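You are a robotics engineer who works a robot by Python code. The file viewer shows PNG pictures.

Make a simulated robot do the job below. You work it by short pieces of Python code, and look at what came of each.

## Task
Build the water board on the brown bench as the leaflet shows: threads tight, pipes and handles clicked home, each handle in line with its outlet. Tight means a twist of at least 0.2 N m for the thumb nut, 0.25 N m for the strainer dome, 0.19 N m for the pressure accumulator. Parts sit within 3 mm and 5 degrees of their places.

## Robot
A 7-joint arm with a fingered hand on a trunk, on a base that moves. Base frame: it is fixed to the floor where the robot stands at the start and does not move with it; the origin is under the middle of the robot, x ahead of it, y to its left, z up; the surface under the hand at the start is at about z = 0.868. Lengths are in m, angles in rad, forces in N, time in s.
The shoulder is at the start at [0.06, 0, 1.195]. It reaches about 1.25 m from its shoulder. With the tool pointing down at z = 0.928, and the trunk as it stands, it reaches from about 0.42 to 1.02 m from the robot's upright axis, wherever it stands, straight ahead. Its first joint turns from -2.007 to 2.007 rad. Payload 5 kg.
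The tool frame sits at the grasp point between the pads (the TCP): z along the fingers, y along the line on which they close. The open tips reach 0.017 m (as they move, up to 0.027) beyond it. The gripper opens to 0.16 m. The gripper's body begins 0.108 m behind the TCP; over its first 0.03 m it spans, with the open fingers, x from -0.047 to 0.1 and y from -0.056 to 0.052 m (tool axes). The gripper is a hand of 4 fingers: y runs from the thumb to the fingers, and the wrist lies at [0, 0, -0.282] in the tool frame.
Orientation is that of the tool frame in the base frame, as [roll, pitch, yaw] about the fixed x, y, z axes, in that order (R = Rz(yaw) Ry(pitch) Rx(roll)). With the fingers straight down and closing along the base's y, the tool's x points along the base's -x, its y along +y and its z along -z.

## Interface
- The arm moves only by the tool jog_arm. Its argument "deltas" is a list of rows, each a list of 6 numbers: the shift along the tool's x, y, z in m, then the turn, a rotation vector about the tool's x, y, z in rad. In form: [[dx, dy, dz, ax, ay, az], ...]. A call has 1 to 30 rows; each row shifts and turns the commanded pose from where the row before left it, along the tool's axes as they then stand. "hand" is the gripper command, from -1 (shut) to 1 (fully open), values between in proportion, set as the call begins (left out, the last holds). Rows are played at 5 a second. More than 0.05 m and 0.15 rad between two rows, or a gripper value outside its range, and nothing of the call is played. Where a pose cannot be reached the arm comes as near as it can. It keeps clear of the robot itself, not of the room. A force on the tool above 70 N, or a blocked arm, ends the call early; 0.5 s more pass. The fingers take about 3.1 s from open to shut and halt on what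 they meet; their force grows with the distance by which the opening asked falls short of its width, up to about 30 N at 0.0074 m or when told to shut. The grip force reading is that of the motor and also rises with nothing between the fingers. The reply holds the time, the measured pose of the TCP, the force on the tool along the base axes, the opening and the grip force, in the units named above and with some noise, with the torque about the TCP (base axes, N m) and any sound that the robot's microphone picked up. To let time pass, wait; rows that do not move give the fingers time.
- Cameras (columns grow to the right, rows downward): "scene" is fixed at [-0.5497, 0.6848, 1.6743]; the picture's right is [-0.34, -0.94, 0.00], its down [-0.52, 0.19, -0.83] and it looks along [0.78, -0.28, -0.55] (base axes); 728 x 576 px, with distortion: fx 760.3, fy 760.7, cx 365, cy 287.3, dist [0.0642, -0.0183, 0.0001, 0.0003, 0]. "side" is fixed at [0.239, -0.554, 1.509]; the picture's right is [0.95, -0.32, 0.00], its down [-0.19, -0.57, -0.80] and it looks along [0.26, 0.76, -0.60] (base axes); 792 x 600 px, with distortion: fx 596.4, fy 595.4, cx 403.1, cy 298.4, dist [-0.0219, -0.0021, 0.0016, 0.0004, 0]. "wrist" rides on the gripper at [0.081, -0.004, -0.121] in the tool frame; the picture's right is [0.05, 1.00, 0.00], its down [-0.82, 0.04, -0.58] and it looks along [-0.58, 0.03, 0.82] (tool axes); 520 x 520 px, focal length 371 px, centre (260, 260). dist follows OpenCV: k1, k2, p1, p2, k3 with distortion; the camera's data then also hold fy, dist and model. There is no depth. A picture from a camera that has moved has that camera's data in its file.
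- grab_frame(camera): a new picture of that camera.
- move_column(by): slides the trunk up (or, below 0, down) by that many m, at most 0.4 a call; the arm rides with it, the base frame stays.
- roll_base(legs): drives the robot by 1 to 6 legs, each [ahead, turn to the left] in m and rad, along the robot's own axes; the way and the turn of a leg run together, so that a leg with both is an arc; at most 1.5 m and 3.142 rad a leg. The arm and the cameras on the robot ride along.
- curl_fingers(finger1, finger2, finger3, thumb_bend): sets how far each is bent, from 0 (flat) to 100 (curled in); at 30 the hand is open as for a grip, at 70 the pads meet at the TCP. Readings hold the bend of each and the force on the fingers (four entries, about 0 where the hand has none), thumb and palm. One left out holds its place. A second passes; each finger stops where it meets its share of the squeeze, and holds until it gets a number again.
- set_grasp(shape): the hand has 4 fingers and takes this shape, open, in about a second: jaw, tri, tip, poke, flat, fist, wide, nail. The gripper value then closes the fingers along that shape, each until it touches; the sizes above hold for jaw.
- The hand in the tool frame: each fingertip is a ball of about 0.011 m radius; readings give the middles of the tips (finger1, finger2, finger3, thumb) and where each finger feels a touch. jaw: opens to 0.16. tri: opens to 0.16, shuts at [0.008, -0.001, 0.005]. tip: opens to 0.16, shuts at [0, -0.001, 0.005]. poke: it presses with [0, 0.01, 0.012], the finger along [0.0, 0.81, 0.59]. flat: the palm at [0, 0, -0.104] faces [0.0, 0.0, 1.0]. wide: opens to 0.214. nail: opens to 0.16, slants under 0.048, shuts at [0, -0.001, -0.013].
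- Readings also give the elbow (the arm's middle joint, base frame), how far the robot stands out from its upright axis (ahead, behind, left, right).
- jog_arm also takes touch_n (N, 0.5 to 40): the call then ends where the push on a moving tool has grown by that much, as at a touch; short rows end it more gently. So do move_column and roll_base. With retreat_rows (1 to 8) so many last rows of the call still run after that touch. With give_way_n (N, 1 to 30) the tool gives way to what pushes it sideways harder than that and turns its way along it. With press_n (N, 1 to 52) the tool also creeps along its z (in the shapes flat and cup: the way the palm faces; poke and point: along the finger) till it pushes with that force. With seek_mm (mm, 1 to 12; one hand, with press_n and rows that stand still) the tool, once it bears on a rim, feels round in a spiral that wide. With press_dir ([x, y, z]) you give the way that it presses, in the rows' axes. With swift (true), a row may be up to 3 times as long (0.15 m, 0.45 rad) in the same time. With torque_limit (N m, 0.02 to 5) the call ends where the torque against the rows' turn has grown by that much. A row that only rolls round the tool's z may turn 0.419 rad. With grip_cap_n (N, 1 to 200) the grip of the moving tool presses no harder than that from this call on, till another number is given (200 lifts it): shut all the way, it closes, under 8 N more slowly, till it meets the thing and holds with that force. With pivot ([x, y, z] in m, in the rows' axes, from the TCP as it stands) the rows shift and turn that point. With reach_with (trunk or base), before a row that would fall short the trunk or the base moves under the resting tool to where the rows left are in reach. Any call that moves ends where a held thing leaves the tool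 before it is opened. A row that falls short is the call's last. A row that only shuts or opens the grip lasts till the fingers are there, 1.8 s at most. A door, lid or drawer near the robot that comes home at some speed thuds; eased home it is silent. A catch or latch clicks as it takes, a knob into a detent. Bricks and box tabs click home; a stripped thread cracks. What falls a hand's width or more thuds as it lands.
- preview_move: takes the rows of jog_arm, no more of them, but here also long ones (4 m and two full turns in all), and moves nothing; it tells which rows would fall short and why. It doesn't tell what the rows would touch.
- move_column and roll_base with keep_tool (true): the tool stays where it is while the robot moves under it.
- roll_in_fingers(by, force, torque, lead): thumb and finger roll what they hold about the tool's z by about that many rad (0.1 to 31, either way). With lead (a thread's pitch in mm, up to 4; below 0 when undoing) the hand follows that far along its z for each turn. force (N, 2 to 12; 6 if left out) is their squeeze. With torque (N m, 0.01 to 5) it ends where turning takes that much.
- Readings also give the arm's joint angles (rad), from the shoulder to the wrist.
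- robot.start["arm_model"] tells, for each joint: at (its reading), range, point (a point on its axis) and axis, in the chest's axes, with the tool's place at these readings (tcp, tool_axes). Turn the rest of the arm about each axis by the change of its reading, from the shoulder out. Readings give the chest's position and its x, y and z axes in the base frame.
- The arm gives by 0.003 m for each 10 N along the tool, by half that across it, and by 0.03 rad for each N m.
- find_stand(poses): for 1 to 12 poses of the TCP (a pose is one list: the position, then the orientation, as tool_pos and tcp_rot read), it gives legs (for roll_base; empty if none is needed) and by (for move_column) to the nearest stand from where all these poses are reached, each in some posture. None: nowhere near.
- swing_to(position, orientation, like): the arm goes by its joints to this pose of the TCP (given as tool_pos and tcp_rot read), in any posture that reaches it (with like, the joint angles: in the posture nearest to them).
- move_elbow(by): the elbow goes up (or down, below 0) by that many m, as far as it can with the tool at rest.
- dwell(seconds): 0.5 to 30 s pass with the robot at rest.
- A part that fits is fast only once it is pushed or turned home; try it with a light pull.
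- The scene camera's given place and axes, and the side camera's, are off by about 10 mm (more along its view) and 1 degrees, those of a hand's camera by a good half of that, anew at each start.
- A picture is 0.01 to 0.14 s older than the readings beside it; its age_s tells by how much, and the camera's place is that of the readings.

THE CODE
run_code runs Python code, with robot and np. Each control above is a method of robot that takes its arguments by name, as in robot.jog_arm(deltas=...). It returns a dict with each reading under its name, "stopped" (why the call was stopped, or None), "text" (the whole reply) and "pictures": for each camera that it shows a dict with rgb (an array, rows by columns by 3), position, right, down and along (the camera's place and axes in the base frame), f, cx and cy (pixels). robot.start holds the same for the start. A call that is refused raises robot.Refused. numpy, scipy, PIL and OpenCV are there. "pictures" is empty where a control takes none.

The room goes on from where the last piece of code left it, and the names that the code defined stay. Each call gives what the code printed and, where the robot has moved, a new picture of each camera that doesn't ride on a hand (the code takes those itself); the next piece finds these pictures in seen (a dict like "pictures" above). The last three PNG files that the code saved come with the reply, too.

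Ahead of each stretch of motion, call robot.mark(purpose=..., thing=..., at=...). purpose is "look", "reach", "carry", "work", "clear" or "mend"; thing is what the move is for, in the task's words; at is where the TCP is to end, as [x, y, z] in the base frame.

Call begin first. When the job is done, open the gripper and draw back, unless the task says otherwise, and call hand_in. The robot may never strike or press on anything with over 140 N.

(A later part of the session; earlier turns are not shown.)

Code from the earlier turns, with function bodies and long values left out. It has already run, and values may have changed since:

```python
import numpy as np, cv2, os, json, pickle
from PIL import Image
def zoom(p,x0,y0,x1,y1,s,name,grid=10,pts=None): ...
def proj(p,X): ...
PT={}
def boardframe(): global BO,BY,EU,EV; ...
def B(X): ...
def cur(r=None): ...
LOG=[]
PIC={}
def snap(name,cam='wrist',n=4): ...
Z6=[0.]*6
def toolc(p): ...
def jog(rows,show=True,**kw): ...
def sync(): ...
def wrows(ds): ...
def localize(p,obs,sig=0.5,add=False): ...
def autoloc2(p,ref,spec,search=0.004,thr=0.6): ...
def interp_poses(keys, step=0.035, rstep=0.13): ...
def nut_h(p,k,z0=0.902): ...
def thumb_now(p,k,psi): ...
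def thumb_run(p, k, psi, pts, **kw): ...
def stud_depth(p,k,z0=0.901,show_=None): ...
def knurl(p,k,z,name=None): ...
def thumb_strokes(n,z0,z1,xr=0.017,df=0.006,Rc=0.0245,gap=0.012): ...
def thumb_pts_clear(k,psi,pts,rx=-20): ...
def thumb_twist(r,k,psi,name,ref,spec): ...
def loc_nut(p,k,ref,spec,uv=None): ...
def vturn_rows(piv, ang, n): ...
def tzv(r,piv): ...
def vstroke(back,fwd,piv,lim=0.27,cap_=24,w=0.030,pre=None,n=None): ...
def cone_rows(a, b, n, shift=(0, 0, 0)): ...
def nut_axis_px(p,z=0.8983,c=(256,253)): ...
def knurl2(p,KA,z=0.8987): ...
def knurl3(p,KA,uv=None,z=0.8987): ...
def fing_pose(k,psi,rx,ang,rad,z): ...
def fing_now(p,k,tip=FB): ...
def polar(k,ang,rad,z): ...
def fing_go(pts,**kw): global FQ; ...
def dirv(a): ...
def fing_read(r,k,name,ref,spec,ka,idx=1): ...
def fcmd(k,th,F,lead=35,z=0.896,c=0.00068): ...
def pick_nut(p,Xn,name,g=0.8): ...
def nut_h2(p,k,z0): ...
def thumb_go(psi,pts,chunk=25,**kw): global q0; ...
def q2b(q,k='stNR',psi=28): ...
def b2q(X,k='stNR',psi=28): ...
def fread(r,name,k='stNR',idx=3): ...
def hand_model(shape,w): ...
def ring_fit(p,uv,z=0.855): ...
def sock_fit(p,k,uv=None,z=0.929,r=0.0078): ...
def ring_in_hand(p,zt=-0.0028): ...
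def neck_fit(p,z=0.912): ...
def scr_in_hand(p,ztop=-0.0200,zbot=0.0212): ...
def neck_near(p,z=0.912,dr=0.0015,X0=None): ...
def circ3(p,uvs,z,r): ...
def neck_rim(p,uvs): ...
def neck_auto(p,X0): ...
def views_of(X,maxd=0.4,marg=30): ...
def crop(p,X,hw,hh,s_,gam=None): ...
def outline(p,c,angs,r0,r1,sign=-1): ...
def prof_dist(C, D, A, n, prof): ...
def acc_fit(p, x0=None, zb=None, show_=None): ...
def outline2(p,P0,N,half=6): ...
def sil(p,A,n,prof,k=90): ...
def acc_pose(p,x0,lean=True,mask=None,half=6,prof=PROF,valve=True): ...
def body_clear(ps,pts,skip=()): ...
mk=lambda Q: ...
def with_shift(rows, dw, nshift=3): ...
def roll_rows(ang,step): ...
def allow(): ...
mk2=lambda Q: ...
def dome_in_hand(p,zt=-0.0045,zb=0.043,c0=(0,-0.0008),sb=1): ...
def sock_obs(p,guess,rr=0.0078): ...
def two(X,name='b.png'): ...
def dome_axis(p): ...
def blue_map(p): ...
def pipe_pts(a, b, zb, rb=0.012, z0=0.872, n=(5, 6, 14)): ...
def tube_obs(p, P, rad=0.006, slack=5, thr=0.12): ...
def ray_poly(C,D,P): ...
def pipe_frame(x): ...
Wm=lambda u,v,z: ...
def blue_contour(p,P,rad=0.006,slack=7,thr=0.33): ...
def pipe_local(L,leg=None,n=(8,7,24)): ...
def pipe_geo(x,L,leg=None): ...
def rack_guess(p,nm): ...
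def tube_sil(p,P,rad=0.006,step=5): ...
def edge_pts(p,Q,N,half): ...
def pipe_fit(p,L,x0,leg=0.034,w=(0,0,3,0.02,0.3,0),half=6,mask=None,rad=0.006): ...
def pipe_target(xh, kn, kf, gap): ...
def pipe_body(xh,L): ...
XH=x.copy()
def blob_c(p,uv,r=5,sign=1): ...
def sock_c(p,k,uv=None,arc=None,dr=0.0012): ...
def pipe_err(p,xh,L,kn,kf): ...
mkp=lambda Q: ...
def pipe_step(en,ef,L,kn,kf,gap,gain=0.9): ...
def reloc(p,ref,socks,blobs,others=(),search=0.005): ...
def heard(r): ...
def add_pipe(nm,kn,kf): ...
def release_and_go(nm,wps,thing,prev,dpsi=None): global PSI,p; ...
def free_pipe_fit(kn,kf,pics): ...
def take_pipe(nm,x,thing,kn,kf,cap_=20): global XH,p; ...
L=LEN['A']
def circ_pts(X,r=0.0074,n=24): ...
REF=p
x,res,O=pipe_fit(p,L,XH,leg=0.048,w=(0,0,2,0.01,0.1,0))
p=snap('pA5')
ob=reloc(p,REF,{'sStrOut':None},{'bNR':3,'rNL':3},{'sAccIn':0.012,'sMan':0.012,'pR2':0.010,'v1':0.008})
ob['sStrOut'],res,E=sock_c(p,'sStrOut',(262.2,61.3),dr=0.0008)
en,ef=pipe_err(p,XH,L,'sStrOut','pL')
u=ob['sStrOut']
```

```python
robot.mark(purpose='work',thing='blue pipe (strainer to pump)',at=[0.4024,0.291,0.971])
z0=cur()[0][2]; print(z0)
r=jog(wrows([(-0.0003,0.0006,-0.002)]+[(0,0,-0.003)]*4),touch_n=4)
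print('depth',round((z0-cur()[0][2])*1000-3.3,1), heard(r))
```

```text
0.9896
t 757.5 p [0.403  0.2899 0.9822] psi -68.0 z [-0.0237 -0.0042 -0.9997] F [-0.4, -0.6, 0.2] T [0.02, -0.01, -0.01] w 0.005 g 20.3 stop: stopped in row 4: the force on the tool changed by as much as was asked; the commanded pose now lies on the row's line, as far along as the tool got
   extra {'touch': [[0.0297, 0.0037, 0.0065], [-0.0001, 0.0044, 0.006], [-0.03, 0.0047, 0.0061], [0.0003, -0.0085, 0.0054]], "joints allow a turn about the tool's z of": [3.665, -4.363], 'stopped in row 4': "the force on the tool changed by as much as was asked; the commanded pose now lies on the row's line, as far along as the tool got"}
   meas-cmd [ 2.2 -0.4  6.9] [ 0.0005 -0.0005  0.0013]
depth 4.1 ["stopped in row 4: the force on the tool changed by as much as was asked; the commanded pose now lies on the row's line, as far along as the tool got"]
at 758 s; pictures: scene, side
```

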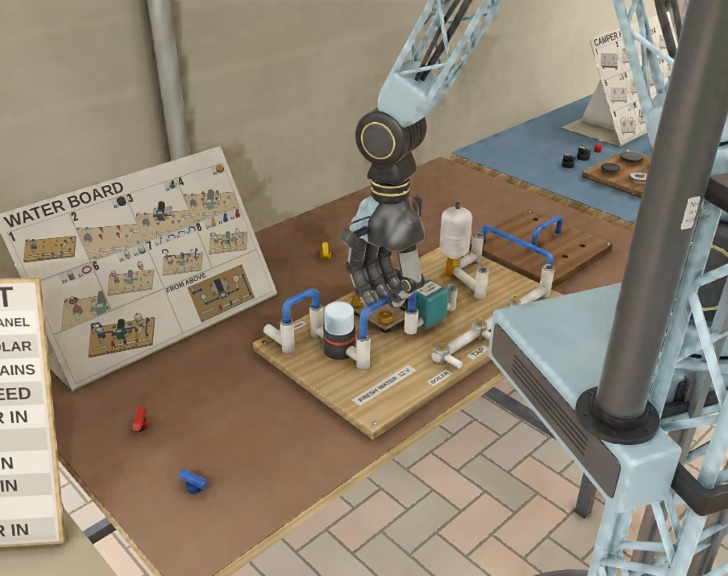

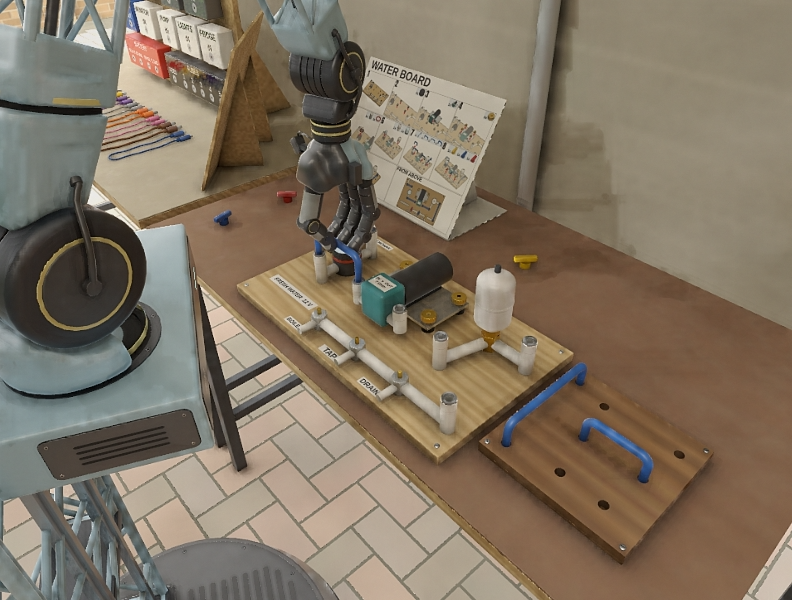

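```python
p=snap('pA6'); x,res,O=pipe_fit(p,L,XH,leg=0.040,w=(0,0,2,0.01,0.1,0)); print(np.round(x*1000,1),res,np.round(XH*1000,1))
zoom(p,200,10,330,370,3,'a.png')
two((PT['sStrOut']+PT['pL'])/2+[0,0,0.012])
```

```text
[  2.7  -2.9   7.3 -28.5 -17.6 -11.9] 0.11560470028909282 [  1.   -2.7   7.5 -22.6  -6.   -8. ]
at 758 s; pictures: a.png, b.png
```

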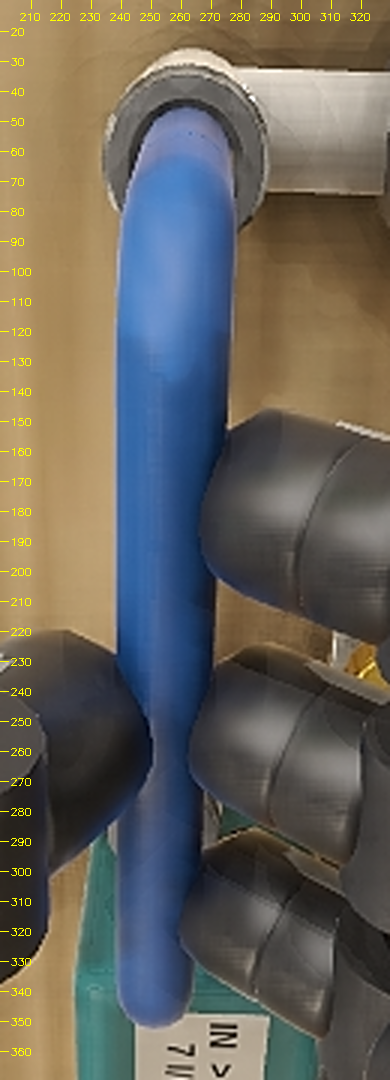

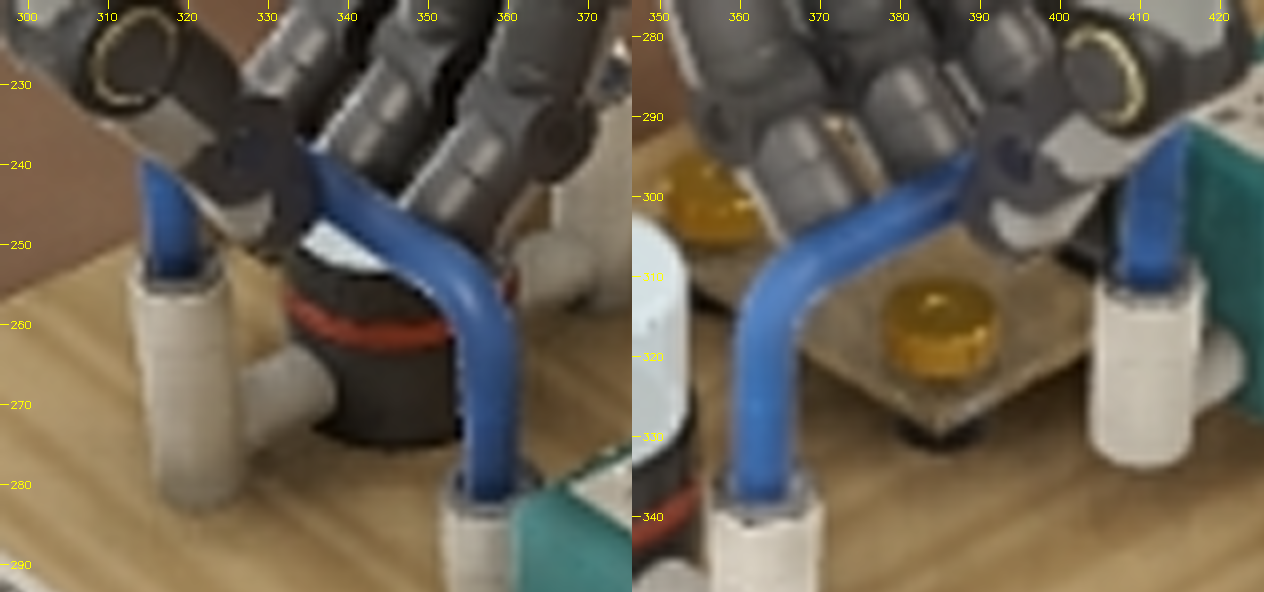

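```python
for nm_ in ['pA5','pA6']:
    q=PIC[nm_]; x,res,O=pipe_fit(q,L,XH,leg=0.040,w=(0,0,0.05,0.01,0.1,0)); print(np.round(x*1000,1),res)
d=snap('dp','side',5); s=snap('sp','scene',5)
print(LOG[-1]['fingertips'] if isinstance(LOG[-1],dict) else LOG[-1]); print(LOG[-2]['fingertips'] if isinstance(LOG[-2],dict) else LOG[-2])
ob2=dict(ob); ob2=reloc(p,PIC['pA5'],{},{'bNR':3,'rNL':3},{'sAccIn':0.012,'sMan':0.012,'pR2':0.010,'v1':0.008}); ob2['sStrOut'],res,E=sock_c(p,'sStrOut',(261.5,59.5),dr=0.0008); localize(p,ob2)
print(toolc(p)[0],toolc(PIC['pA5'])[0])
try: free_pipe_fit('sStrOut','pL',[p,d,s])
except Exception as e: print(e)
```

```text
[  2.3  -2.8   7.1 -25.3 -19.6 -10.2] 0.130262328353707
[  2.7  -2.9   7.2 -28.2 -17.6 -11.6] 0.11362915064757695
[[0.0304, 0.0095, 0.0054], [-0.0008, 0.0099, 0.0054], [-0.0306, 0.0105, 0.0055], [-0.0003, -0.0139, 0.0038]]
[[0.0303, 0.0122, 0.006], [-0.0005, 0.0124, 0.0064], [-0.0298, 0.0126, 0.0053], [0.0002, -0.0169, 0.0037]]
extra [ 0.6  0.6  0.9 -0.2  0.2 -0.9] res [-0.1  0.1 -0.3 -0.1  0.  -0.1  0.2  0.1  0.1 -0.4  0.1  0.4]
extra [ 0.6  0.8  1.4 -0.4  0.1 -0.8] res [-0.1  0.1 -0.2 -0.1  0.1 -0.   0.2  0.2  0.1 -0.5 -0.1  0.1  0.   0.2]
[0.4039 0.2897 0.9823] [0.4038 0.2897 0.988 ]
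sStrOut pL xy off [-0.5 -0.1  0.3  0.8] bar z [0.9743 0.9743] [50, 32, 22]
at 758 s; pictures: none, as the robot has not moved
```

```python
for r_ in LOG[-22:]:
    ft=np.array(r_['fingertips']); tc=r_.get('touch')
    print(round(r_['time'],1) if 'time' in r_ else '',np.round(r_['tool_pos'],4),r_['gripper_width'],np.round(ft[[1,3]][:,1:]*1000,1).tolist(),r_['finger forces'],None if tc is None else [None if t_ is None or len(t_)==0 else np.round(np.array(t_[1:])*1000,1).tolist() for t_ in (tc[1],tc[-1])] if len(tc)>1 else tc)
```

```text
716.8 [0.4353 0.3669 0.9436] 0.0291 [[32.1, 6.3], [-33.5, 3.7]] [9.4, 6.3, 5.7, 0.0, 16.0, 0.0] [[23.9, 6.8], [-23.0, 4.0]]
718.3 [0.4351 0.3667 0.9819] 0.0639 [[46.1, 6.3], [-45.1, 3.9]] [0.0, 0.0, 0.0, 0.1, 0.0, 0.1] None
724.3 [ 0.581  -0.2088  0.9437] 0.0286 [[23.4, 7.6], [-25.5, 3.6]] [0.0, 0.0, 0.1, 0.0, 0.0, 0.0] None
725.2 [ 0.5891 -0.2055  0.9165] 0.0286 [[23.4, 7.6], [-25.5, 3.6]] [0.0, 0.0, 0.0, 0.0, 0.0, 0.0] None
725.9 [ 0.5889 -0.2051  0.915 ] 0.0286 [[23.4, 7.6], [-25.5, 3.6]] [0.0, 0.0, 0.0, 0.0, 0.0, 0.0] None
727.8 [ 0.5889 -0.2053  0.9151] 0.0079 [[13.5, 6.4], [-15.7, 3.4]] [2.8, 3.7, 2.7, 0.1, 9.1, 0.0] [[5.5, 6.7], [-6.6, 5.9]]
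729.3 [ 0.5869 -0.2063  0.9778] 0.0085 [[13.5, 6.4], [-15.7, 3.4]] [2.7, 3.8, 2.6, 0.1, 9.3, 0.0] [[5.5, 7.1], [-5.9, 6.5]]
733.4 [0.4789 0.4185 0.9953] 0.0086 [[13.5, 6.4], [-15.7, 3.4]] [2.5, 4.1, 2.3, 0.0, 9.1, 0.0] [[4.9, 7.0], [-5.3, 6.4]]
734.2 [0.4769 0.4173 0.9899] 0.0086 [[13.5, 6.4], [-15.7, 3.4]] [2.6, 4.1, 2.3, 0.0, 9.1, 0.0] [[4.6, 6.9], [-6.1, 6.0]]
736.1 [0.4773 0.4191 0.9799] 0.0078 [[13.5, 5.8], [-15.9, 4.0]] [2.3, 3.3, 2.6, 0.0, 9.0, 0.0] [[5.2, 7.5], [-7.7, 6.2]]
736.7 [0.4773 0.4193 0.98  ] 0.0071 [[13.5, 5.8], [-14.2, 2.8]] [6.1, 7.2, 6.4, 0.0, 19.7, 0.0] [[5.1, 7.3], [-6.5, 7.3]]
738.9 [0.4772 0.42   0.9711] 0.0088 [[13.5, 5.8], [-14.2, 2.8]] [7.3, 8.3, 8.3, 0.1, 24.0, 0.1] [[5.3, 7.6], [-5.9, 6.4]]
740.5 [0.4771 0.4201 0.971 ] 0.0087 [[13.5, 5.8], [-14.3, 3.0]] [8.8, 10.1, 9.7, 0.0, 27.4, 0.0] [[6.0, 6.6], [-5.5, 6.1]]
741.8 [0.4779 0.4206 0.9711] 0.0086 [[13.5, 5.8], [-15.4, 3.0]] [7.0, 8.2, 7.5, 0.0, 20.4, 0.0] [[5.7, 7.7], [-6.2, 6.0]]
743.3 [0.4761 0.4191 1.0002] 0.0272 [[23.8, 7.3], [-25.5, 3.8]] [0.0, 0.1, 0.0, 0.0, 0.0, 0.0] None
747.0 [ 0.7158 -0.1517  0.9384] 0.0277 [[23.8, 7.3], [-25.5, 3.8]] [0.1, 0.0, 0.0, 0.0, 0.1, 0.0] None
747.8 [ 0.7163 -0.1515  0.9129] 0.0277 [[23.8, 7.3], [-25.5, 3.8]] [0.1, 0.0, 0.1, 0.0, 0.0, 0.1] None
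750.2 [ 0.7163 -0.1512  0.9131] 0.0071 [[12.4, 6.4], [-16.9, 3.7]] [5.7, 7.0, 5.6, 0.0, 18.2, 0.0] [[4.1, 6.5], [-7.8, 5.8]]
751.6 [ 0.7138 -0.1517  0.9795] 0.0071 [[12.4, 6.4], [-16.9, 3.7]] [5.8, 7.0, 5.6, 0.1, 18.2, 0.1] [[4.2, 7.0], [-8.2, 5.8]]
755.3 [0.4058 0.2924 0.994 ] 0.0071 [[12.4, 6.4], [-16.9, 3.7]] [6.0, 6.6, 5.6, 0.0, 18.2, 0.0] [[4.0, 6.9], [-7.8, 5.8]]
756.2 [0.4026 0.2904 0.9896] 0.0072 [[12.4, 6.4], [-16.9, 3.7]] [6.5, 6.6, 5.9, 0.0, 19.0, 0.0] [[3.8, 7.7], [-7.3, 6.5]]
757.5 [0.403  0.2899 0.9822] 0.005 [[9.9, 5.4], [-13.9, 3.8]] [4.3, 4.6, 4.0, 0.0, 13.0, 0.0] [[4.4, 6.0], [-8.5, 5.4]]
at 758 s; pictures: none, as the robot has not moved
```

```python
A_=zoom(PIC['pA5'],180,130,340,370,4,None); B_=zoom(PIC['pA6'],180,130,340,370,4,None)
Image.fromarray(np.hstack([A_,B_])).save('a.png'); print(LOG[-1]['text']); print(LOG[-2]['text'])
```

```text
time: 757.5
tool_pos: [0.403, 0.2899, 0.9822]
tcp_rot: [-3.118, -0.005, 1.955]
wrist_force: [-0.4, -0.6, 0.2]
ft_torque: [0.02, -0.01, -0.01]
gripper_width: 0.005
grip_force: 20.3
shape: jaw
bend: [71.0, 70.0, 70.0, 68.0]
finger forces: [4.3, 4.6, 4.0, 0.0, 13.0, 0.0]
fingertips: [[0.0304, 0.0095, 0.0054], [-0.0008, 0.0099, 0.0054], [-0.0306, 0.0105, 0.0055], [-0.0003, -0.0139, 0.0038]]
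touch: [[0.0297, 0.0037, 0.0065], [-0.0001, 0.0044, 0.006], [-0.03, 0.0047, 0.0061], [0.0003, -0.0085, 0.0054]]
joint angles: [-0.646, 0.335, 0.052, 2.33, -0.01, 0.499, 0.319]
elbow: [0.2221, 0.1237, 1.6573]
joints allow a turn about the tool's z of: [3.665, -4.363]
trunk travel left (down, up): [-0.553, 0.437]
robot x, y, heading: [0.0013, 0.0024, -0.004]
stands out: [0.48, 0.31, 0.391, 0.35]
chest position: [0.0004, 0.0005, 1.198]
chest axes: [[1.0, 0.0001, -0.0002], [-0.0001, 1.0, -0.0002], [0.0002, 0.0002, 1.0]]
stopped in row 4: the force on the tool changed by as much as was asked; the commanded pose now lies on the row's line, as far along as the tool got
time: 756.2
tool_pos: [0.4026, 0.2904, 0.9896]
tcp_rot: [-3.118, -0.005, 1.955]
wrist_force: [-0.3, 0.4, -0.6]
mean force: [0.07, 0.07, 0.05]
ft_torque: [0.02, 0.01, 0.02]
gripper_width: 0.0072
grip_force: 20.1
shape: jaw
bend: [70.0, 69.0, 69.0, 67.0]
finger forces: [6.5, 6.6, 5.9, 0.0, 19.0, 0.0]
fingertips: [[0.0303, 0.0122, 0.006], [-0.0005, 0.0124, 0.0064], [-0.0298, 0.0126, 0.0053], [0.0002, -0.0169, 0.0037]]
touch: [[0.0296, 0.004, 0.0066], [0.0001, 0.0038, 0.0077], [-0.0304, 0.0041, 0.0077], [-0.0004, -0.0073, 0.0065]]
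joint angles: [-0.646, 0.323, 0.052, 2.328, -0.009, 0.511, 0.319]
elbow: [0.2182, 0.1204, 1.6562]
joints allow a turn about the tool's z of: [3.665, -4.363]
trunk travel left (down, up): [-0.553, 0.437]
robot x, y, heading: [0.0013, 0.0024, -0.004]
stands out: [0.48, 0.31, 0.391, 0.35]
chest position: [0.0003, 0.0006, 1.198]
chest axes: [[1.0, 0.0, -0.0001], [0.0, 1.0, -0.0002], [0.0001, 0.0002, 1.0]]
at 758 s; pictures: a.png
```

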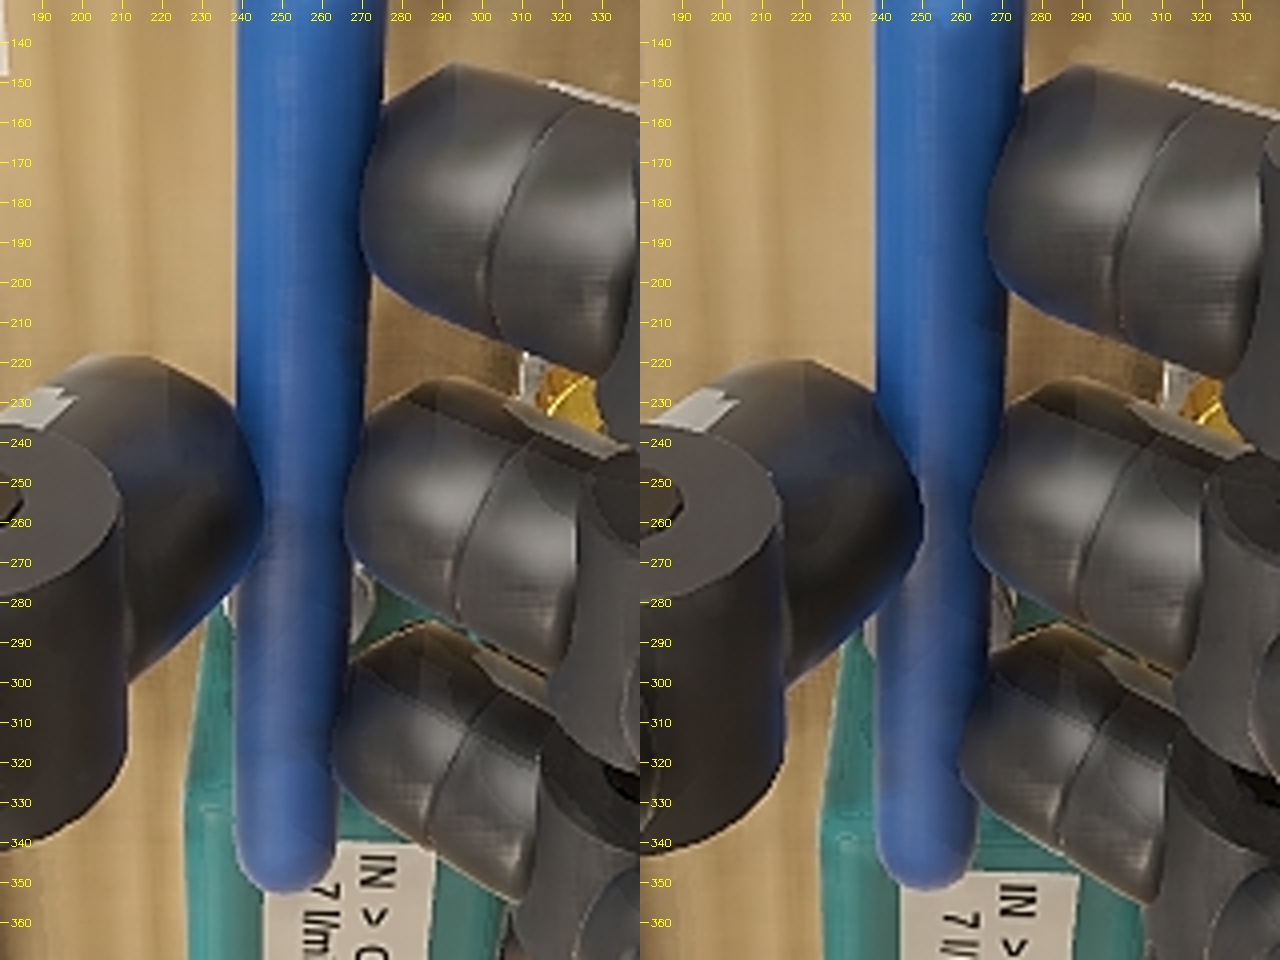

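```python
sync()
r=jog(wrows([(0,0,-0.003)]*7),touch_n=25,grip_cap_n=26)
print('depth',round((z0-cur()[0][2])*1000-3.3,1), heard(r)); print(r['fingertips'],r['finger forces'])
p=snap('pA7'); x,res,O=pipe_fit(p,L,XH,leg=0.030,w=(0,0,0.05,0.01,0.1,0)); print(np.round(x*1000,1),res)
two((PT['sStrOut']+PT['pL'])/2+[0,0,0.012])
```

```text
t 759.2 p [0.4033 0.2885 0.9798] psi -68.0 z [-0.0219 -0.0035 -0.9998] F [2.7, -4.2, 6.8] T [0.0, 0.0, 0.0] w 0.0044 g 25.8 stop: stopped in row 6: the force on the tool changed by as much as was asked; the commanded pose now lies on the row's line, as far along as the tool got
   extra {'touch': [[0.0297, 0.0043, 0.0044], [-0.0001, 0.0051, 0.0061], [-0.0297, 0.0053, 0.0074], [0.0003, -0.0053, 0.0038]], "joints allow a turn about the tool's z of": [3.84, -4.363], 'stopped in row 6': "the force on the tool changed by as much as was asked; the commanded pose now lies on the row's line, as far along as the tool got"}
   meas-cmd [ 0.3 -1.4 18.6] [-0.002  0.    -0.   ]
depth 6.5 ["stopped in row 6: the force on the tool changed by as much as was asked; the commanded pose now lies on the row's line, as far along as the tool got"]
[[0.0299, 0.0108, 0.0062], [-0.0008, 0.0099, 0.0054], [-0.0299, 0.0102, 0.0055], [-0.0002, -0.0118, 0.0021]] [6.9, 9.0, 7.1, 0.0, 23.1, 0.0]
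[ 2.3 -1.5  7.7 22.3 -0.6 -7.5] 0.09887871757800759
at 759 s; pictures: scene, side, b.png
```

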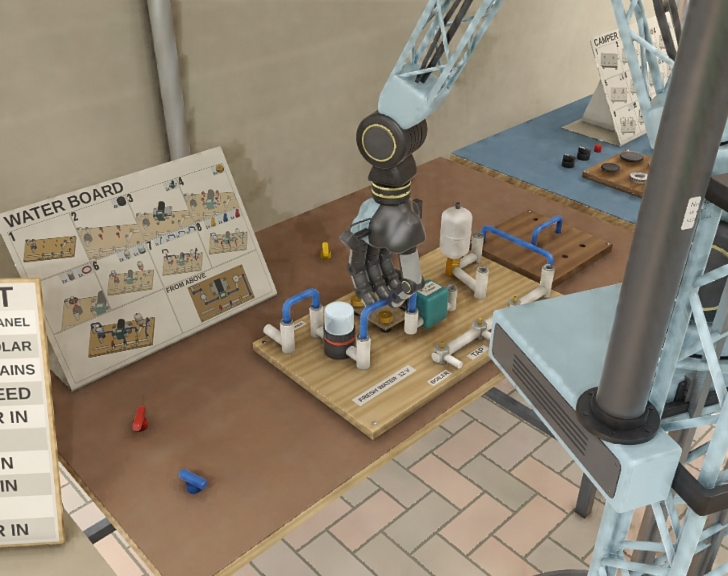

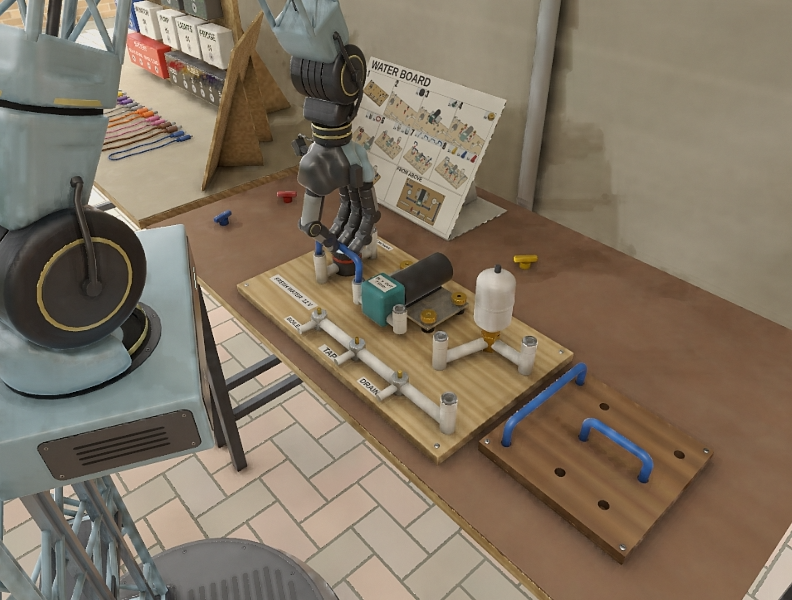

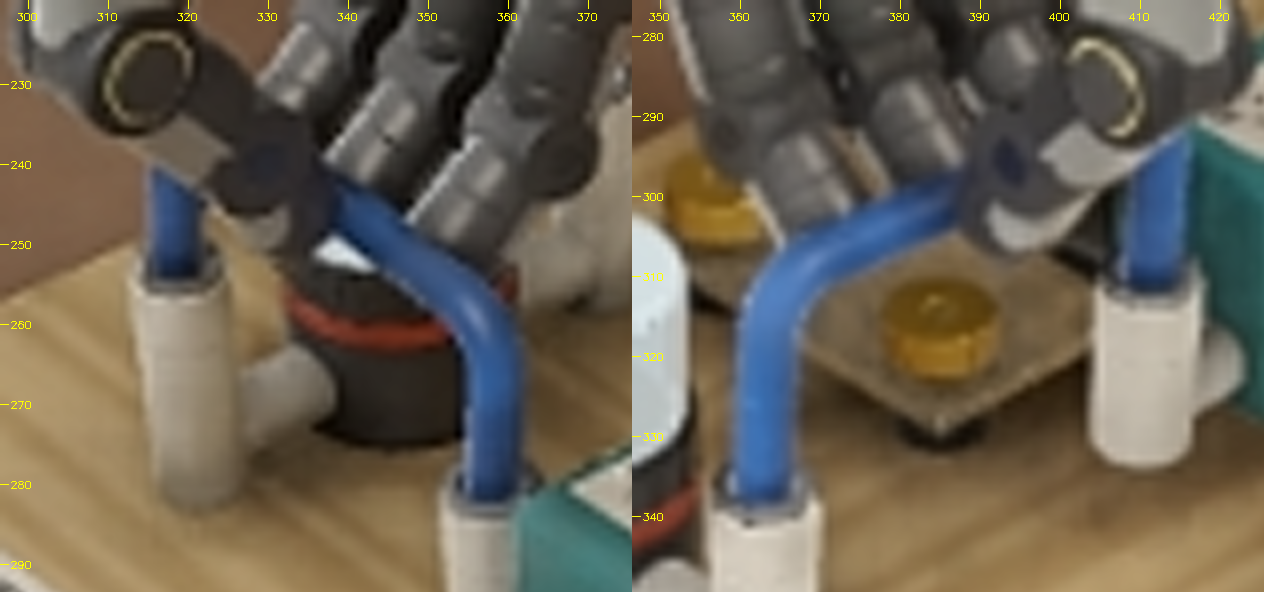

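```python
for r_ in LOG[-16:]:
    print(round(r_['time'],1),np.round(r_['tool_pos'],4),r_['wrist_force'],r_['ft_torque'],(r_['stopped'] or '')[:20],heard(r_)[-1:] if 'heard' in r_['text'] else '')
def locA(p,ref,uv):
    o=reloc(p,ref,{},{'bNR':3,'rNL':3},{'sAccIn':0.012,'sMan':0.012,'pR2':0.010,'v1':0.008}); o['sStrOut'],res,E=sock_c(p,'sStrOut',uv,dr=0.0008); localize(p,o); return o
o=locA(p,PIC['pA6'],proj(p,PT['sStrOut']))
en,ef=pipe_err(p,x,L,'sStrOut','pL'); print('uv',np.round(np.array([[en@EU,en@EV],[ef@EU,ef@EV]])*1000,1))
t_,R_=toolc(p); print('bar centre',B(t_+R_@x[:3]),B((PT['sStrOut']+PT['pL'])/2))
d=snap('dp','side',5); s=snap('sp','scene',5); free_pipe_fit('sStrOut','pL',[p,d,s])
xx,res,O=pipe_fit(p,L,x,leg=0.036,w=(0,0,0.05,0.01,0.1,0)); print(np.round(xx*1000,1))
zoom(p,200,10,330,370,3,'a.png',pts=np.vstack([O,proj(p,circ_pts(PT['sStrOut'])),proj(p,circ_pts(PT['pL'],0.0105))]))
```

```text
733.4 [0.4789 0.4185 0.9953] [0.3, 0.0, -0.2] [-0.04, -0.01, -0.01]  
734.2 [0.4769 0.4173 0.9899] [-0.9, -0.3, -0.4] [0.0, -0.01, 0.02]  
736.1 [0.4773 0.4191 0.9799] [-0.3, -0.3, -0.8] [0.01, 0.05, 0.03] stopped in row 7: th 
736.7 [0.4773 0.4193 0.98  ] [0.2, -0.6, -2.0] [-0.01, 0.02, 0.02]  
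738.9 [0.4772 0.42   0.9711] [-0.1, -1.6, 4.4] [-0.03, -0.04, 0.05] stopped in row 8: th ["stopped in row 8: the force on the tool changed by as much as was asked; the commanded pose now lies on the row's line, as far along as the tool got"]
740.5 [0.4771 0.4201 0.971 ] [0.7, -1.5, 5.4] [-0.05, -0.05, 0.01] stopped in row 5: th 
741.8 [0.4779 0.4206 0.9711] [0.7, -0.9, -8.7] [-0.03, -0.11, 0.0]  
743.3 [0.4761 0.4191 1.0002] [0.0, -0.6, 1.0] [-0.01, 0.02, 0.0]  
747.0 [ 0.7158 -0.1517  0.9384] [-0.8, 0.2, 0.3] [0.01, -0.01, 0.0]  
747.8 [ 0.7163 -0.1515  0.9129] [-0.5, 0.2, -0.8] [0.0, -0.03, 0.02]  
750.2 [ 0.7163 -0.1512  0.9131] [0.2, 0.1, 0.5] [0.0, -0.03, 0.02]  
751.6 [ 0.7138 -0.1517  0.9795] [0.0, -0.6, 0.0] [0.01, 0.03, -0.02]  
755.3 [0.4058 0.2924 0.994 ] [0.7, -0.5, -1.0] [-0.01, 0.04, -0.05]  
756.2 [0.4026 0.2904 0.9896] [-0.3, 0.4, -0.6] [0.02, 0.01, 0.02]  
757.5 [0.403  0.2899 0.9822] [-0.4, -0.6, 0.2] [0.02, -0.01, -0.01] stopped in row 4: th 
759.2 [0.4033 0.2885 0.9798] [2.7, -4.2, 6.8] [0.0, 0.0, 0.0] stopped in row 6: th 
extra [ 0.4 -0.2  0.3  0.4  0.6 -0.2] res [ 0.2 -0.  -0.5  0.1 -0.1  0.1  0.3 -0.1  0.  -0.1]
extra [-0.  -0.1  0.5  0.5  0.9 -1.2] res [ 0.2 -0.1 -0.5  0.1  0.1  0.1  0.3 -0.1  0.3 -0.2 -0.2  0. ]
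near err [0.4 1.  6.4] far err [0.2 1.5 6. ] leg axis [-0.045 -0.014 -0.999]
uv [[-0.8  0.8]
 [-1.3  0.7]]
bar centre [-108.6012  -25.2796  971.0588] [-109.9079  -26.8149  928.5118]
sStrOut pL xy off [ 2.  -1.6  0.8  0.8] bar z [0.9778 0.9717] [38, 34, 34]
[ 4.  -1.6  6.6 17.5 -4.5 -7.5]
at 759 s; pictures: a.png
```

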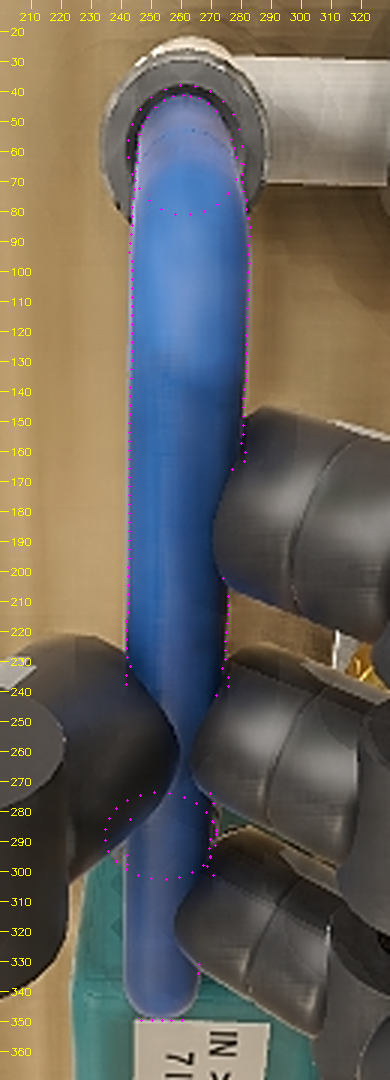

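```python
for nm_ in ['pA5','pA6','pA7']:
    q=PIC[nm_]; xx,res,O=pipe_fit(q,L,XH,leg=0.036,w=(0,0,0.02,0.005,0.005,0)); print(nm_,np.round(xx*1000,1),res); pipe_err(q,xx,L,'sStrOut','pL')
d=snap('dA7','side',8); s=snap('sA7','scene',8)
def flat(kn,kf,z): 
    P=pipe_pts(PT[kn][:2],PT[kf][:2],0,0.0128,z0=-0.04); P[:,2]+=z; return P
P=flat('sStrOut','pL',0.972)
def tsil(q,P): return tube_sil(q,P,0.006,step=2)[0]
u=proj(d,P.mean(0)); u2=proj(s,P.mean(0))
A_=zoom(d,u[0]-35,u[1]-35,u[0]+35,u[1]+35,10,None,pts=tsil(d,P)); B_=zoom(s,u2[0]-35,u2[1]-35,u2[0]+35,u2[1]+35,10,None,pts=tsil(s,P)); h=min(len(A_),len(B_))
Image.fromarray(np.hstack([A_[:h],B_[:h]])).save('b.png')
```

```text
pA5 [  3.7  -2.9   7.7 -26.4 -55.7  -9.7] 0.09913779013682186
near err [-0.   0.5  0.3] far err [-0.6  0.7 -6.5] leg axis [ 0.022 -0.046 -0.999]
pA6 [  3.9  -2.9   7.6 -29.  -46.4 -13.5] 0.07569044544201813
near err [ 0.2 -0.1  5.3] far err [-0.7 -0.  -0.4] leg axis [ 0.02  -0.035 -0.999]
pA7 [ 2.3 -1.5  7.4 22.3  5.5 -8. ] 0.0945431862390024
near err [0.5 0.7 5.8] far err [0.2 1.2 6. ] leg axis [-0.047 -0.008 -0.999]
at 759 s; pictures: b.png
```

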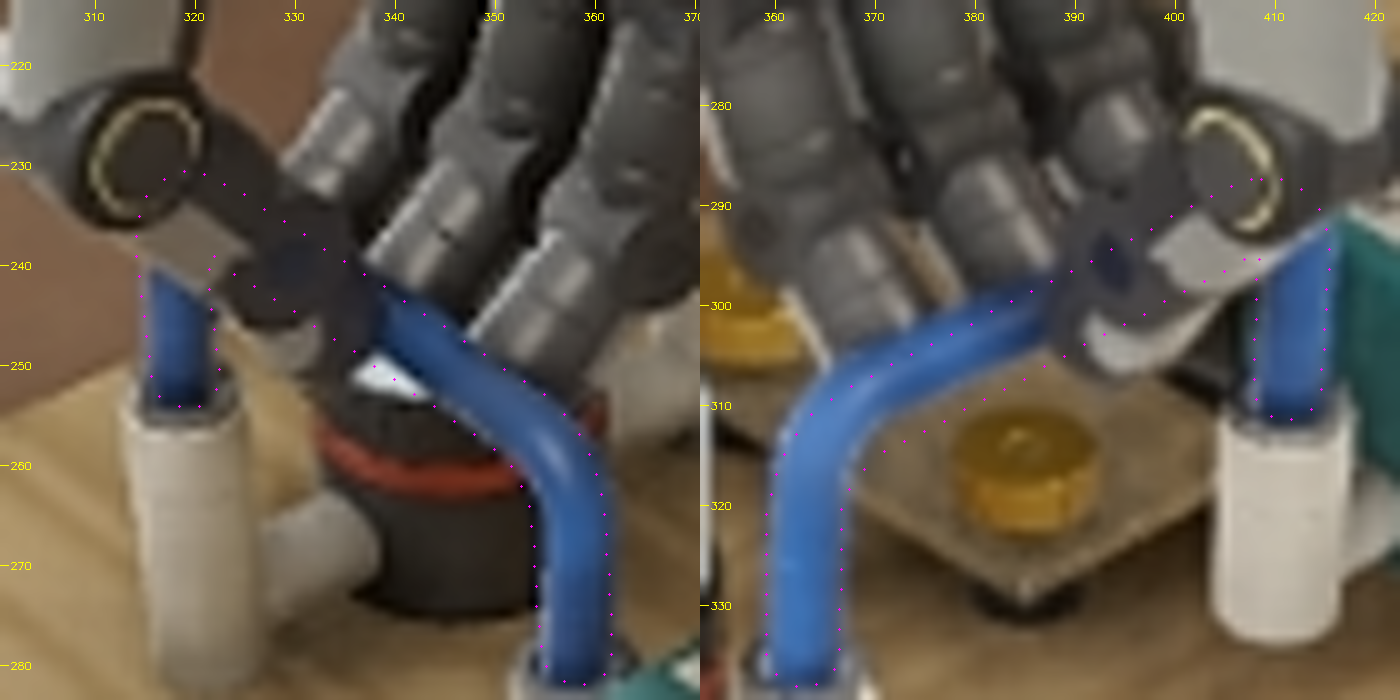

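```python
sync()
dl=-EV*0.0019+EU*0.0002
r=jog(wrows([tuple(dl*0.6),tuple(dl*0.4+[0,0,-0.002])]+[(0,0,-0.003)]*8),touch_n=30)
print('depth',round((z0-cur()[0][2])*1000-3.3,1), heard(r)); print(r['fingertips'],r['finger forces'])
p=snap('pA8'); o=locA(p,PIC['pA7'],proj(p,PT['sStrOut']))
x,res,O=pipe_fit(p,L,x,leg=0.028,w=(0,0,0.02,0.005,0.005,0)); print(np.round(x*1000,1),res); pipe_err(p,x,L,'sStrOut','pL')
two((PT['sStrOut']+PT['pL'])/2+[0,0,0.012])
```

```text
t 761.2 p [0.4024 0.2874 0.9776] psi -67.7 z [-0.0172 -0.0071 -0.9998] F [1.6, -4.7, 5.9] T [-0.13, -0.06, 0.07] w 0.0047 g 26.4 stop: stopped in row 8: the force on the tool changed by as much as was asked; the commanded pose now lies on the row's line, as far along as the tool got
   extra {'touch': [[0.0302, 0.0049, 0.0042], [-0.0002, 0.0051, 0.0064], [-0.0298, 0.0055, 0.0074], [0.0003, -0.0055, 0.0029]], "joints allow a turn about the tool's z of": [3.84, -4.363], 'stopped in row 8': "the force on the tool changed by as much as was asked; the commanded pose now lies on the row's line, as far along as the tool got"}
   meas-cmd [ 0.8 -0.2 23.8] [-0.003  -0.0051 -0.0049]
depth 8.7 ["stopped in row 8: the force on the tool changed by as much as was asked; the commanded pose now lies on the row's line, as far along as the tool got"]
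[[0.0299, 0.0108, 0.0062], [0.0009, 0.0112, 0.0064], [-0.0305, 0.0112, 0.0058], [-0.0002, -0.0118, 0.0021]] [6.8, 8.1, 8.7, 0.0, 24.5, 0.1]
extra [ 0.5 -0.1  1.6  0.5  0.5 -0.2] res [ 0.5  0.1 -0.7  0.1  0.1 -0.1  0.  -0.  -0.2 -0.4  0.2  0.3]
extra [-0.  -0.5  0.7  0.7  1.5 -1.7] res [ 0.5  0.1 -0.9  0.   0.1 -0.1 -0.1 -0.2 -0.  -0.2  1.2  0.9 -0.5 -0.4]
[ 2.6 -0.9  6.2  1.9 12.4 -2.2] 0.11182208996748196
near err [0.8 0.2 6.1] far err [0.7 0.7 6.4] leg axis [-0.024  0.003 -1.   ]
at 761 s; pictures: scene, side, b.png
```

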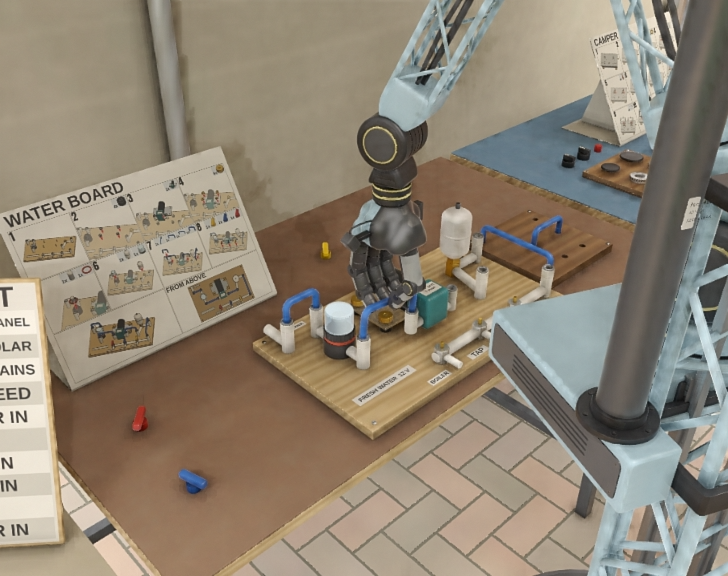

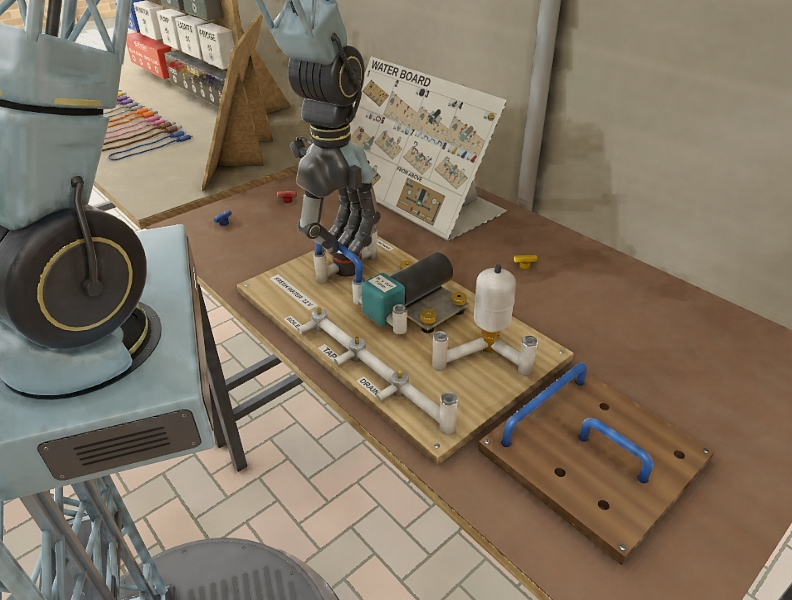

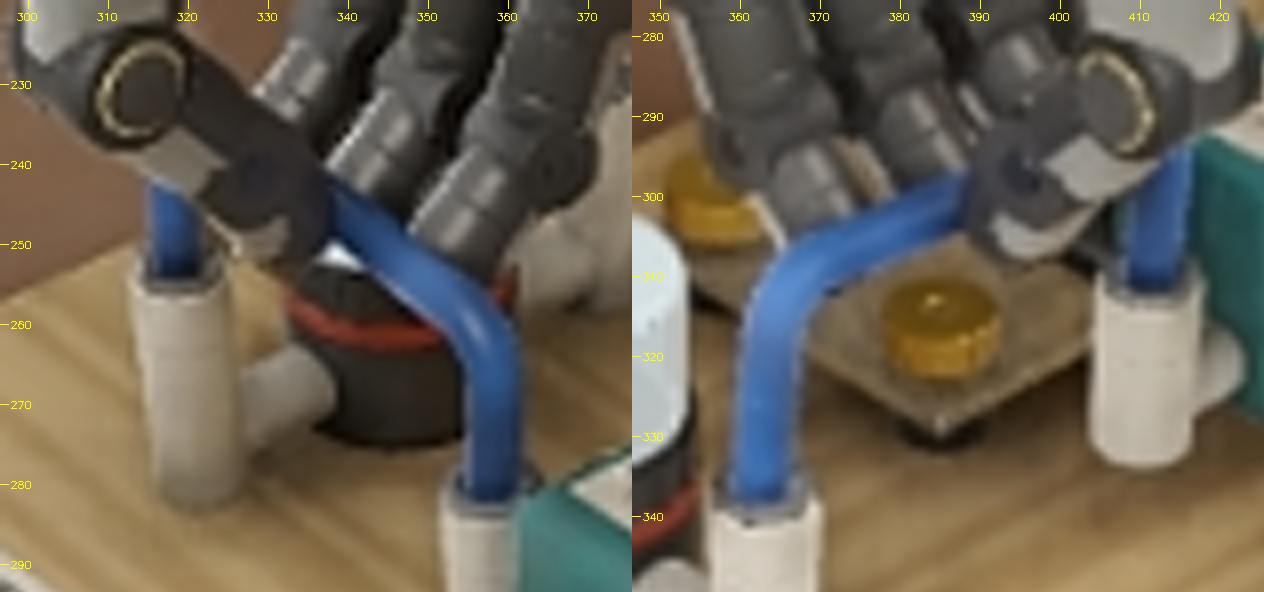

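```python
sync()
dl=-EV*0.0006+EU*0.0028
r=jog(wrows([tuple(dl*0.6),tuple(dl*0.4)])+[Z6]*3)
mf=np.array(r['mean force']); print('F uvz',mf@EU,mf@EV,mf[2]); print(r['fingertips'],r['finger forces'])
p=snap('pA9'); o=locA(p,PIC['pA8'],proj(p,PT['sStrOut']))
x,res,O=pipe_fit(p,L,x,leg=0.034,w=(0,0,0.02,0.005,0.005,0)); print(np.round(x*1000,1),res); pipe_err(p,x,L,'sStrOut','pL')
t_,R_=toolc(p); print('bar centre',B(t_+R_@x[:3]),B((PT['sStrOut']+PT['pL'])/2))
zoom(p,200,10,330,370,3,'a.png',pts=np.vstack([O,proj(p,circ_pts(PT['sStrOut'])),proj(p,circ_pts(PT['pL'],0.0105))]))
```

```text
t 762.2 p [0.402  0.287  0.9775] psi -67.7 z [-0.0172 -0.0071 -0.9998] F [0.6, -0.5, 6.6] T [-0.09, -0.06, 0.11] w 0.0047 g 26.3 stop: None
   extra {'mean force': [0.74, -0.24, 6.49], 'touch': [[0.0291, 0.0054, 0.0034], [0.0004, 0.0065, 0.0054], [-0.0308, 0.0056, 0.0076], [0.0003, -0.0065, 0.0031]], "joints allow a turn about the tool's z of": [3.84, -4.363]}
   meas-cmd [-1.   2.4 -0.1] [0. 0. 0.]
F uvz 0.5131678300498268 0.5846869061317793 6.49
[[0.0299, 0.0108, 0.0062], [0.0009, 0.0112, 0.0064], [-0.0305, 0.0112, 0.0058], [-0.0002, -0.0118, 0.0021]] [6.9, 8.1, 8.9, 0.0, 24.1, 0.1]
extra [ 0.5 -0.6 -0.2  0.6  0.9  0.1] res [ 0.4 -0.  -0.4 -0.3  0.   0.1  0.1  0.2  0.   0.1 -0.  -0.2]
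extra [ 0.4 -0.7 -0.4  0.6  1.1 -0.2] res [ 0.4 -0.  -0.4 -0.3 -0.   0.1  0.   0.2  0.   0.1  0.2 -0.1 -0.1 -0.1]
[  2.   -0.8   6.1 -17.7  24.9  -2.9] 0.09149609767711503
near err [0.5 0.3 5.3] far err [0.3 0.7 7.2] leg axis [-0.009  0.024 -1.   ]
bar centre [-108.3854  -27.4227  970.9977] [-109.9079  -26.8149  928.5118]
at 762 s; pictures: scene, side, a.png
```

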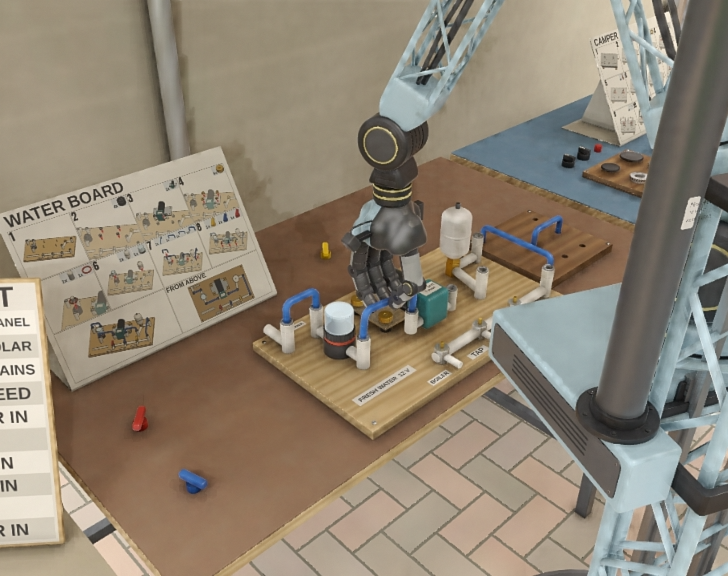

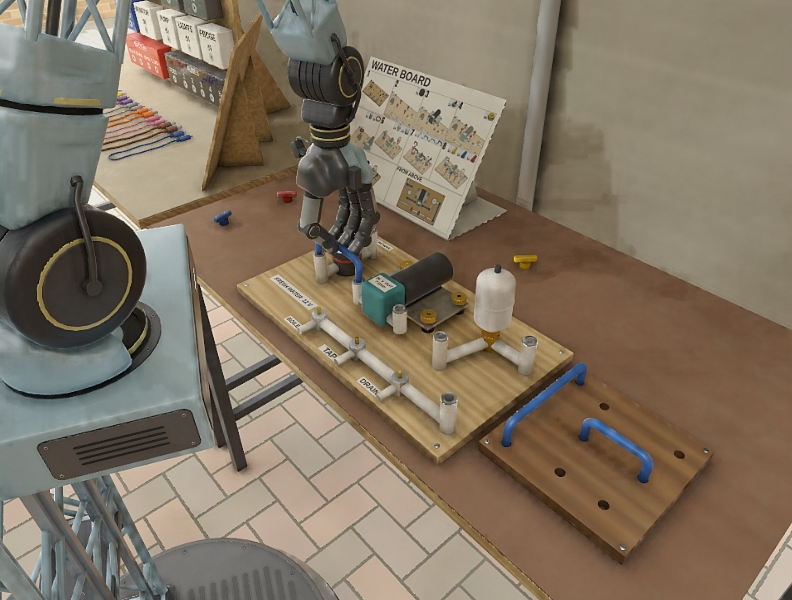

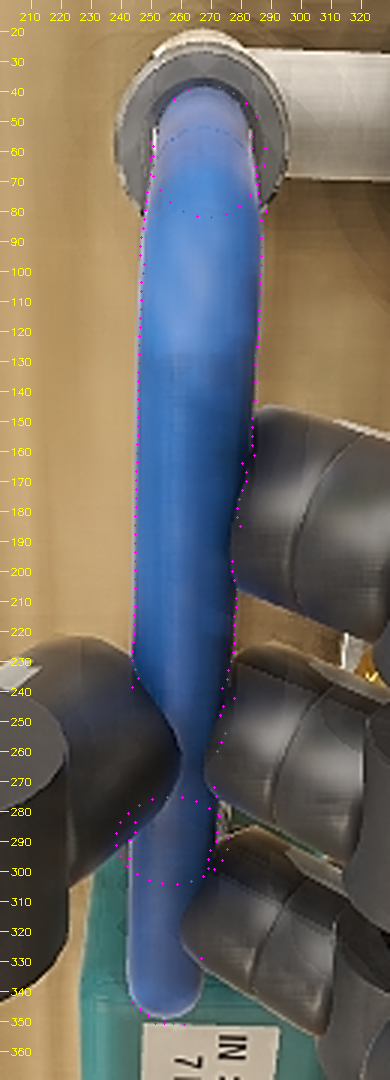

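```python
sync()
r=jog(wrows([(0,0,-0.0025)]*11),touch_n=30)
print('depth',round((z0-cur()[0][2])*1000-3.3,1), heard(r)); print(r['fingertips'],r['finger forces'])
p=snap('pA10'); o=locA(p,PIC['pA9'],proj(p,PT['sStrOut']))
x,res,O=pipe_fit(p,L,x,leg=0.028,w=(0,0,0.02,0.005,0.005,0)); print(np.round(x*1000,1),res); pipe_err(p,x,L,'sStrOut','pL')
two((PT['sStrOut']+PT['pL'])/2+[0,0,0.012])
```

```text
t 764.1 p [0.4013 0.2874 0.9756] psi -67.4 z [-0.0177 -0.0085 -0.9998] F [-1.3, 1.3, 4.2] T [-0.17, -0.09, 0.09] w 0.0047 g 26.1 stop: stopped in row 7: the force on the tool changed by as much as was asked; the commanded pose now lies on the row's line, as far along as the tool got
   extra {'touch': [[0.0304, 0.0053, 0.0028], [0.0, 0.0058, 0.0057], [-0.0293, 0.0071, 0.0051], [0.0001, -0.0048, 0.0024]], "joints allow a turn about the tool's z of": [3.84, -4.363], 'stopped in row 7': "the force on the tool changed by as much as was asked; the commanded pose now lies on the row's line, as far along as the tool got"}
   meas-cmd [-0.7  0.4 25.6] [ 0.001  -0.0011 -0.006 ]
depth 10.7 ["stopped in row 7: the force on the tool changed by as much as was asked; the commanded pose now lies on the row's line, as far along as the tool got"]
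[[0.0299, 0.0108, 0.0062], [-0.0005, 0.0112, 0.0076], [-0.0292, 0.0117, 0.0058], [-0.0009, -0.0111, 0.001]] [7.6, 8.2, 9.2, 0.1, 25.1, 0.1]
extra [-1.1 -1.7  0.5  2.4 -0.9 -0.2] res [ 0.4  0.  -0.2  0.  -0.3 -0.   0.2 -0.5 -0.2  0.1]
extra [-0.4 -1.2  1.   2.7 -2.1  1.7] res [ 0.5  0.2  0.1  0.1 -0.3 -0.1 -0.1 -0.7 -1.3 -0.3  0.6  0.4]
[ 2.9  0.1  3.3 10.8 26.4  8.3] 0.1269660800283139
near err [ 0.4 -0.1  4.1] far err [1.  0.7 6.3] leg axis [-0.038  0.014 -0.999]
at 764 s; pictures: scene, side, b.png
```

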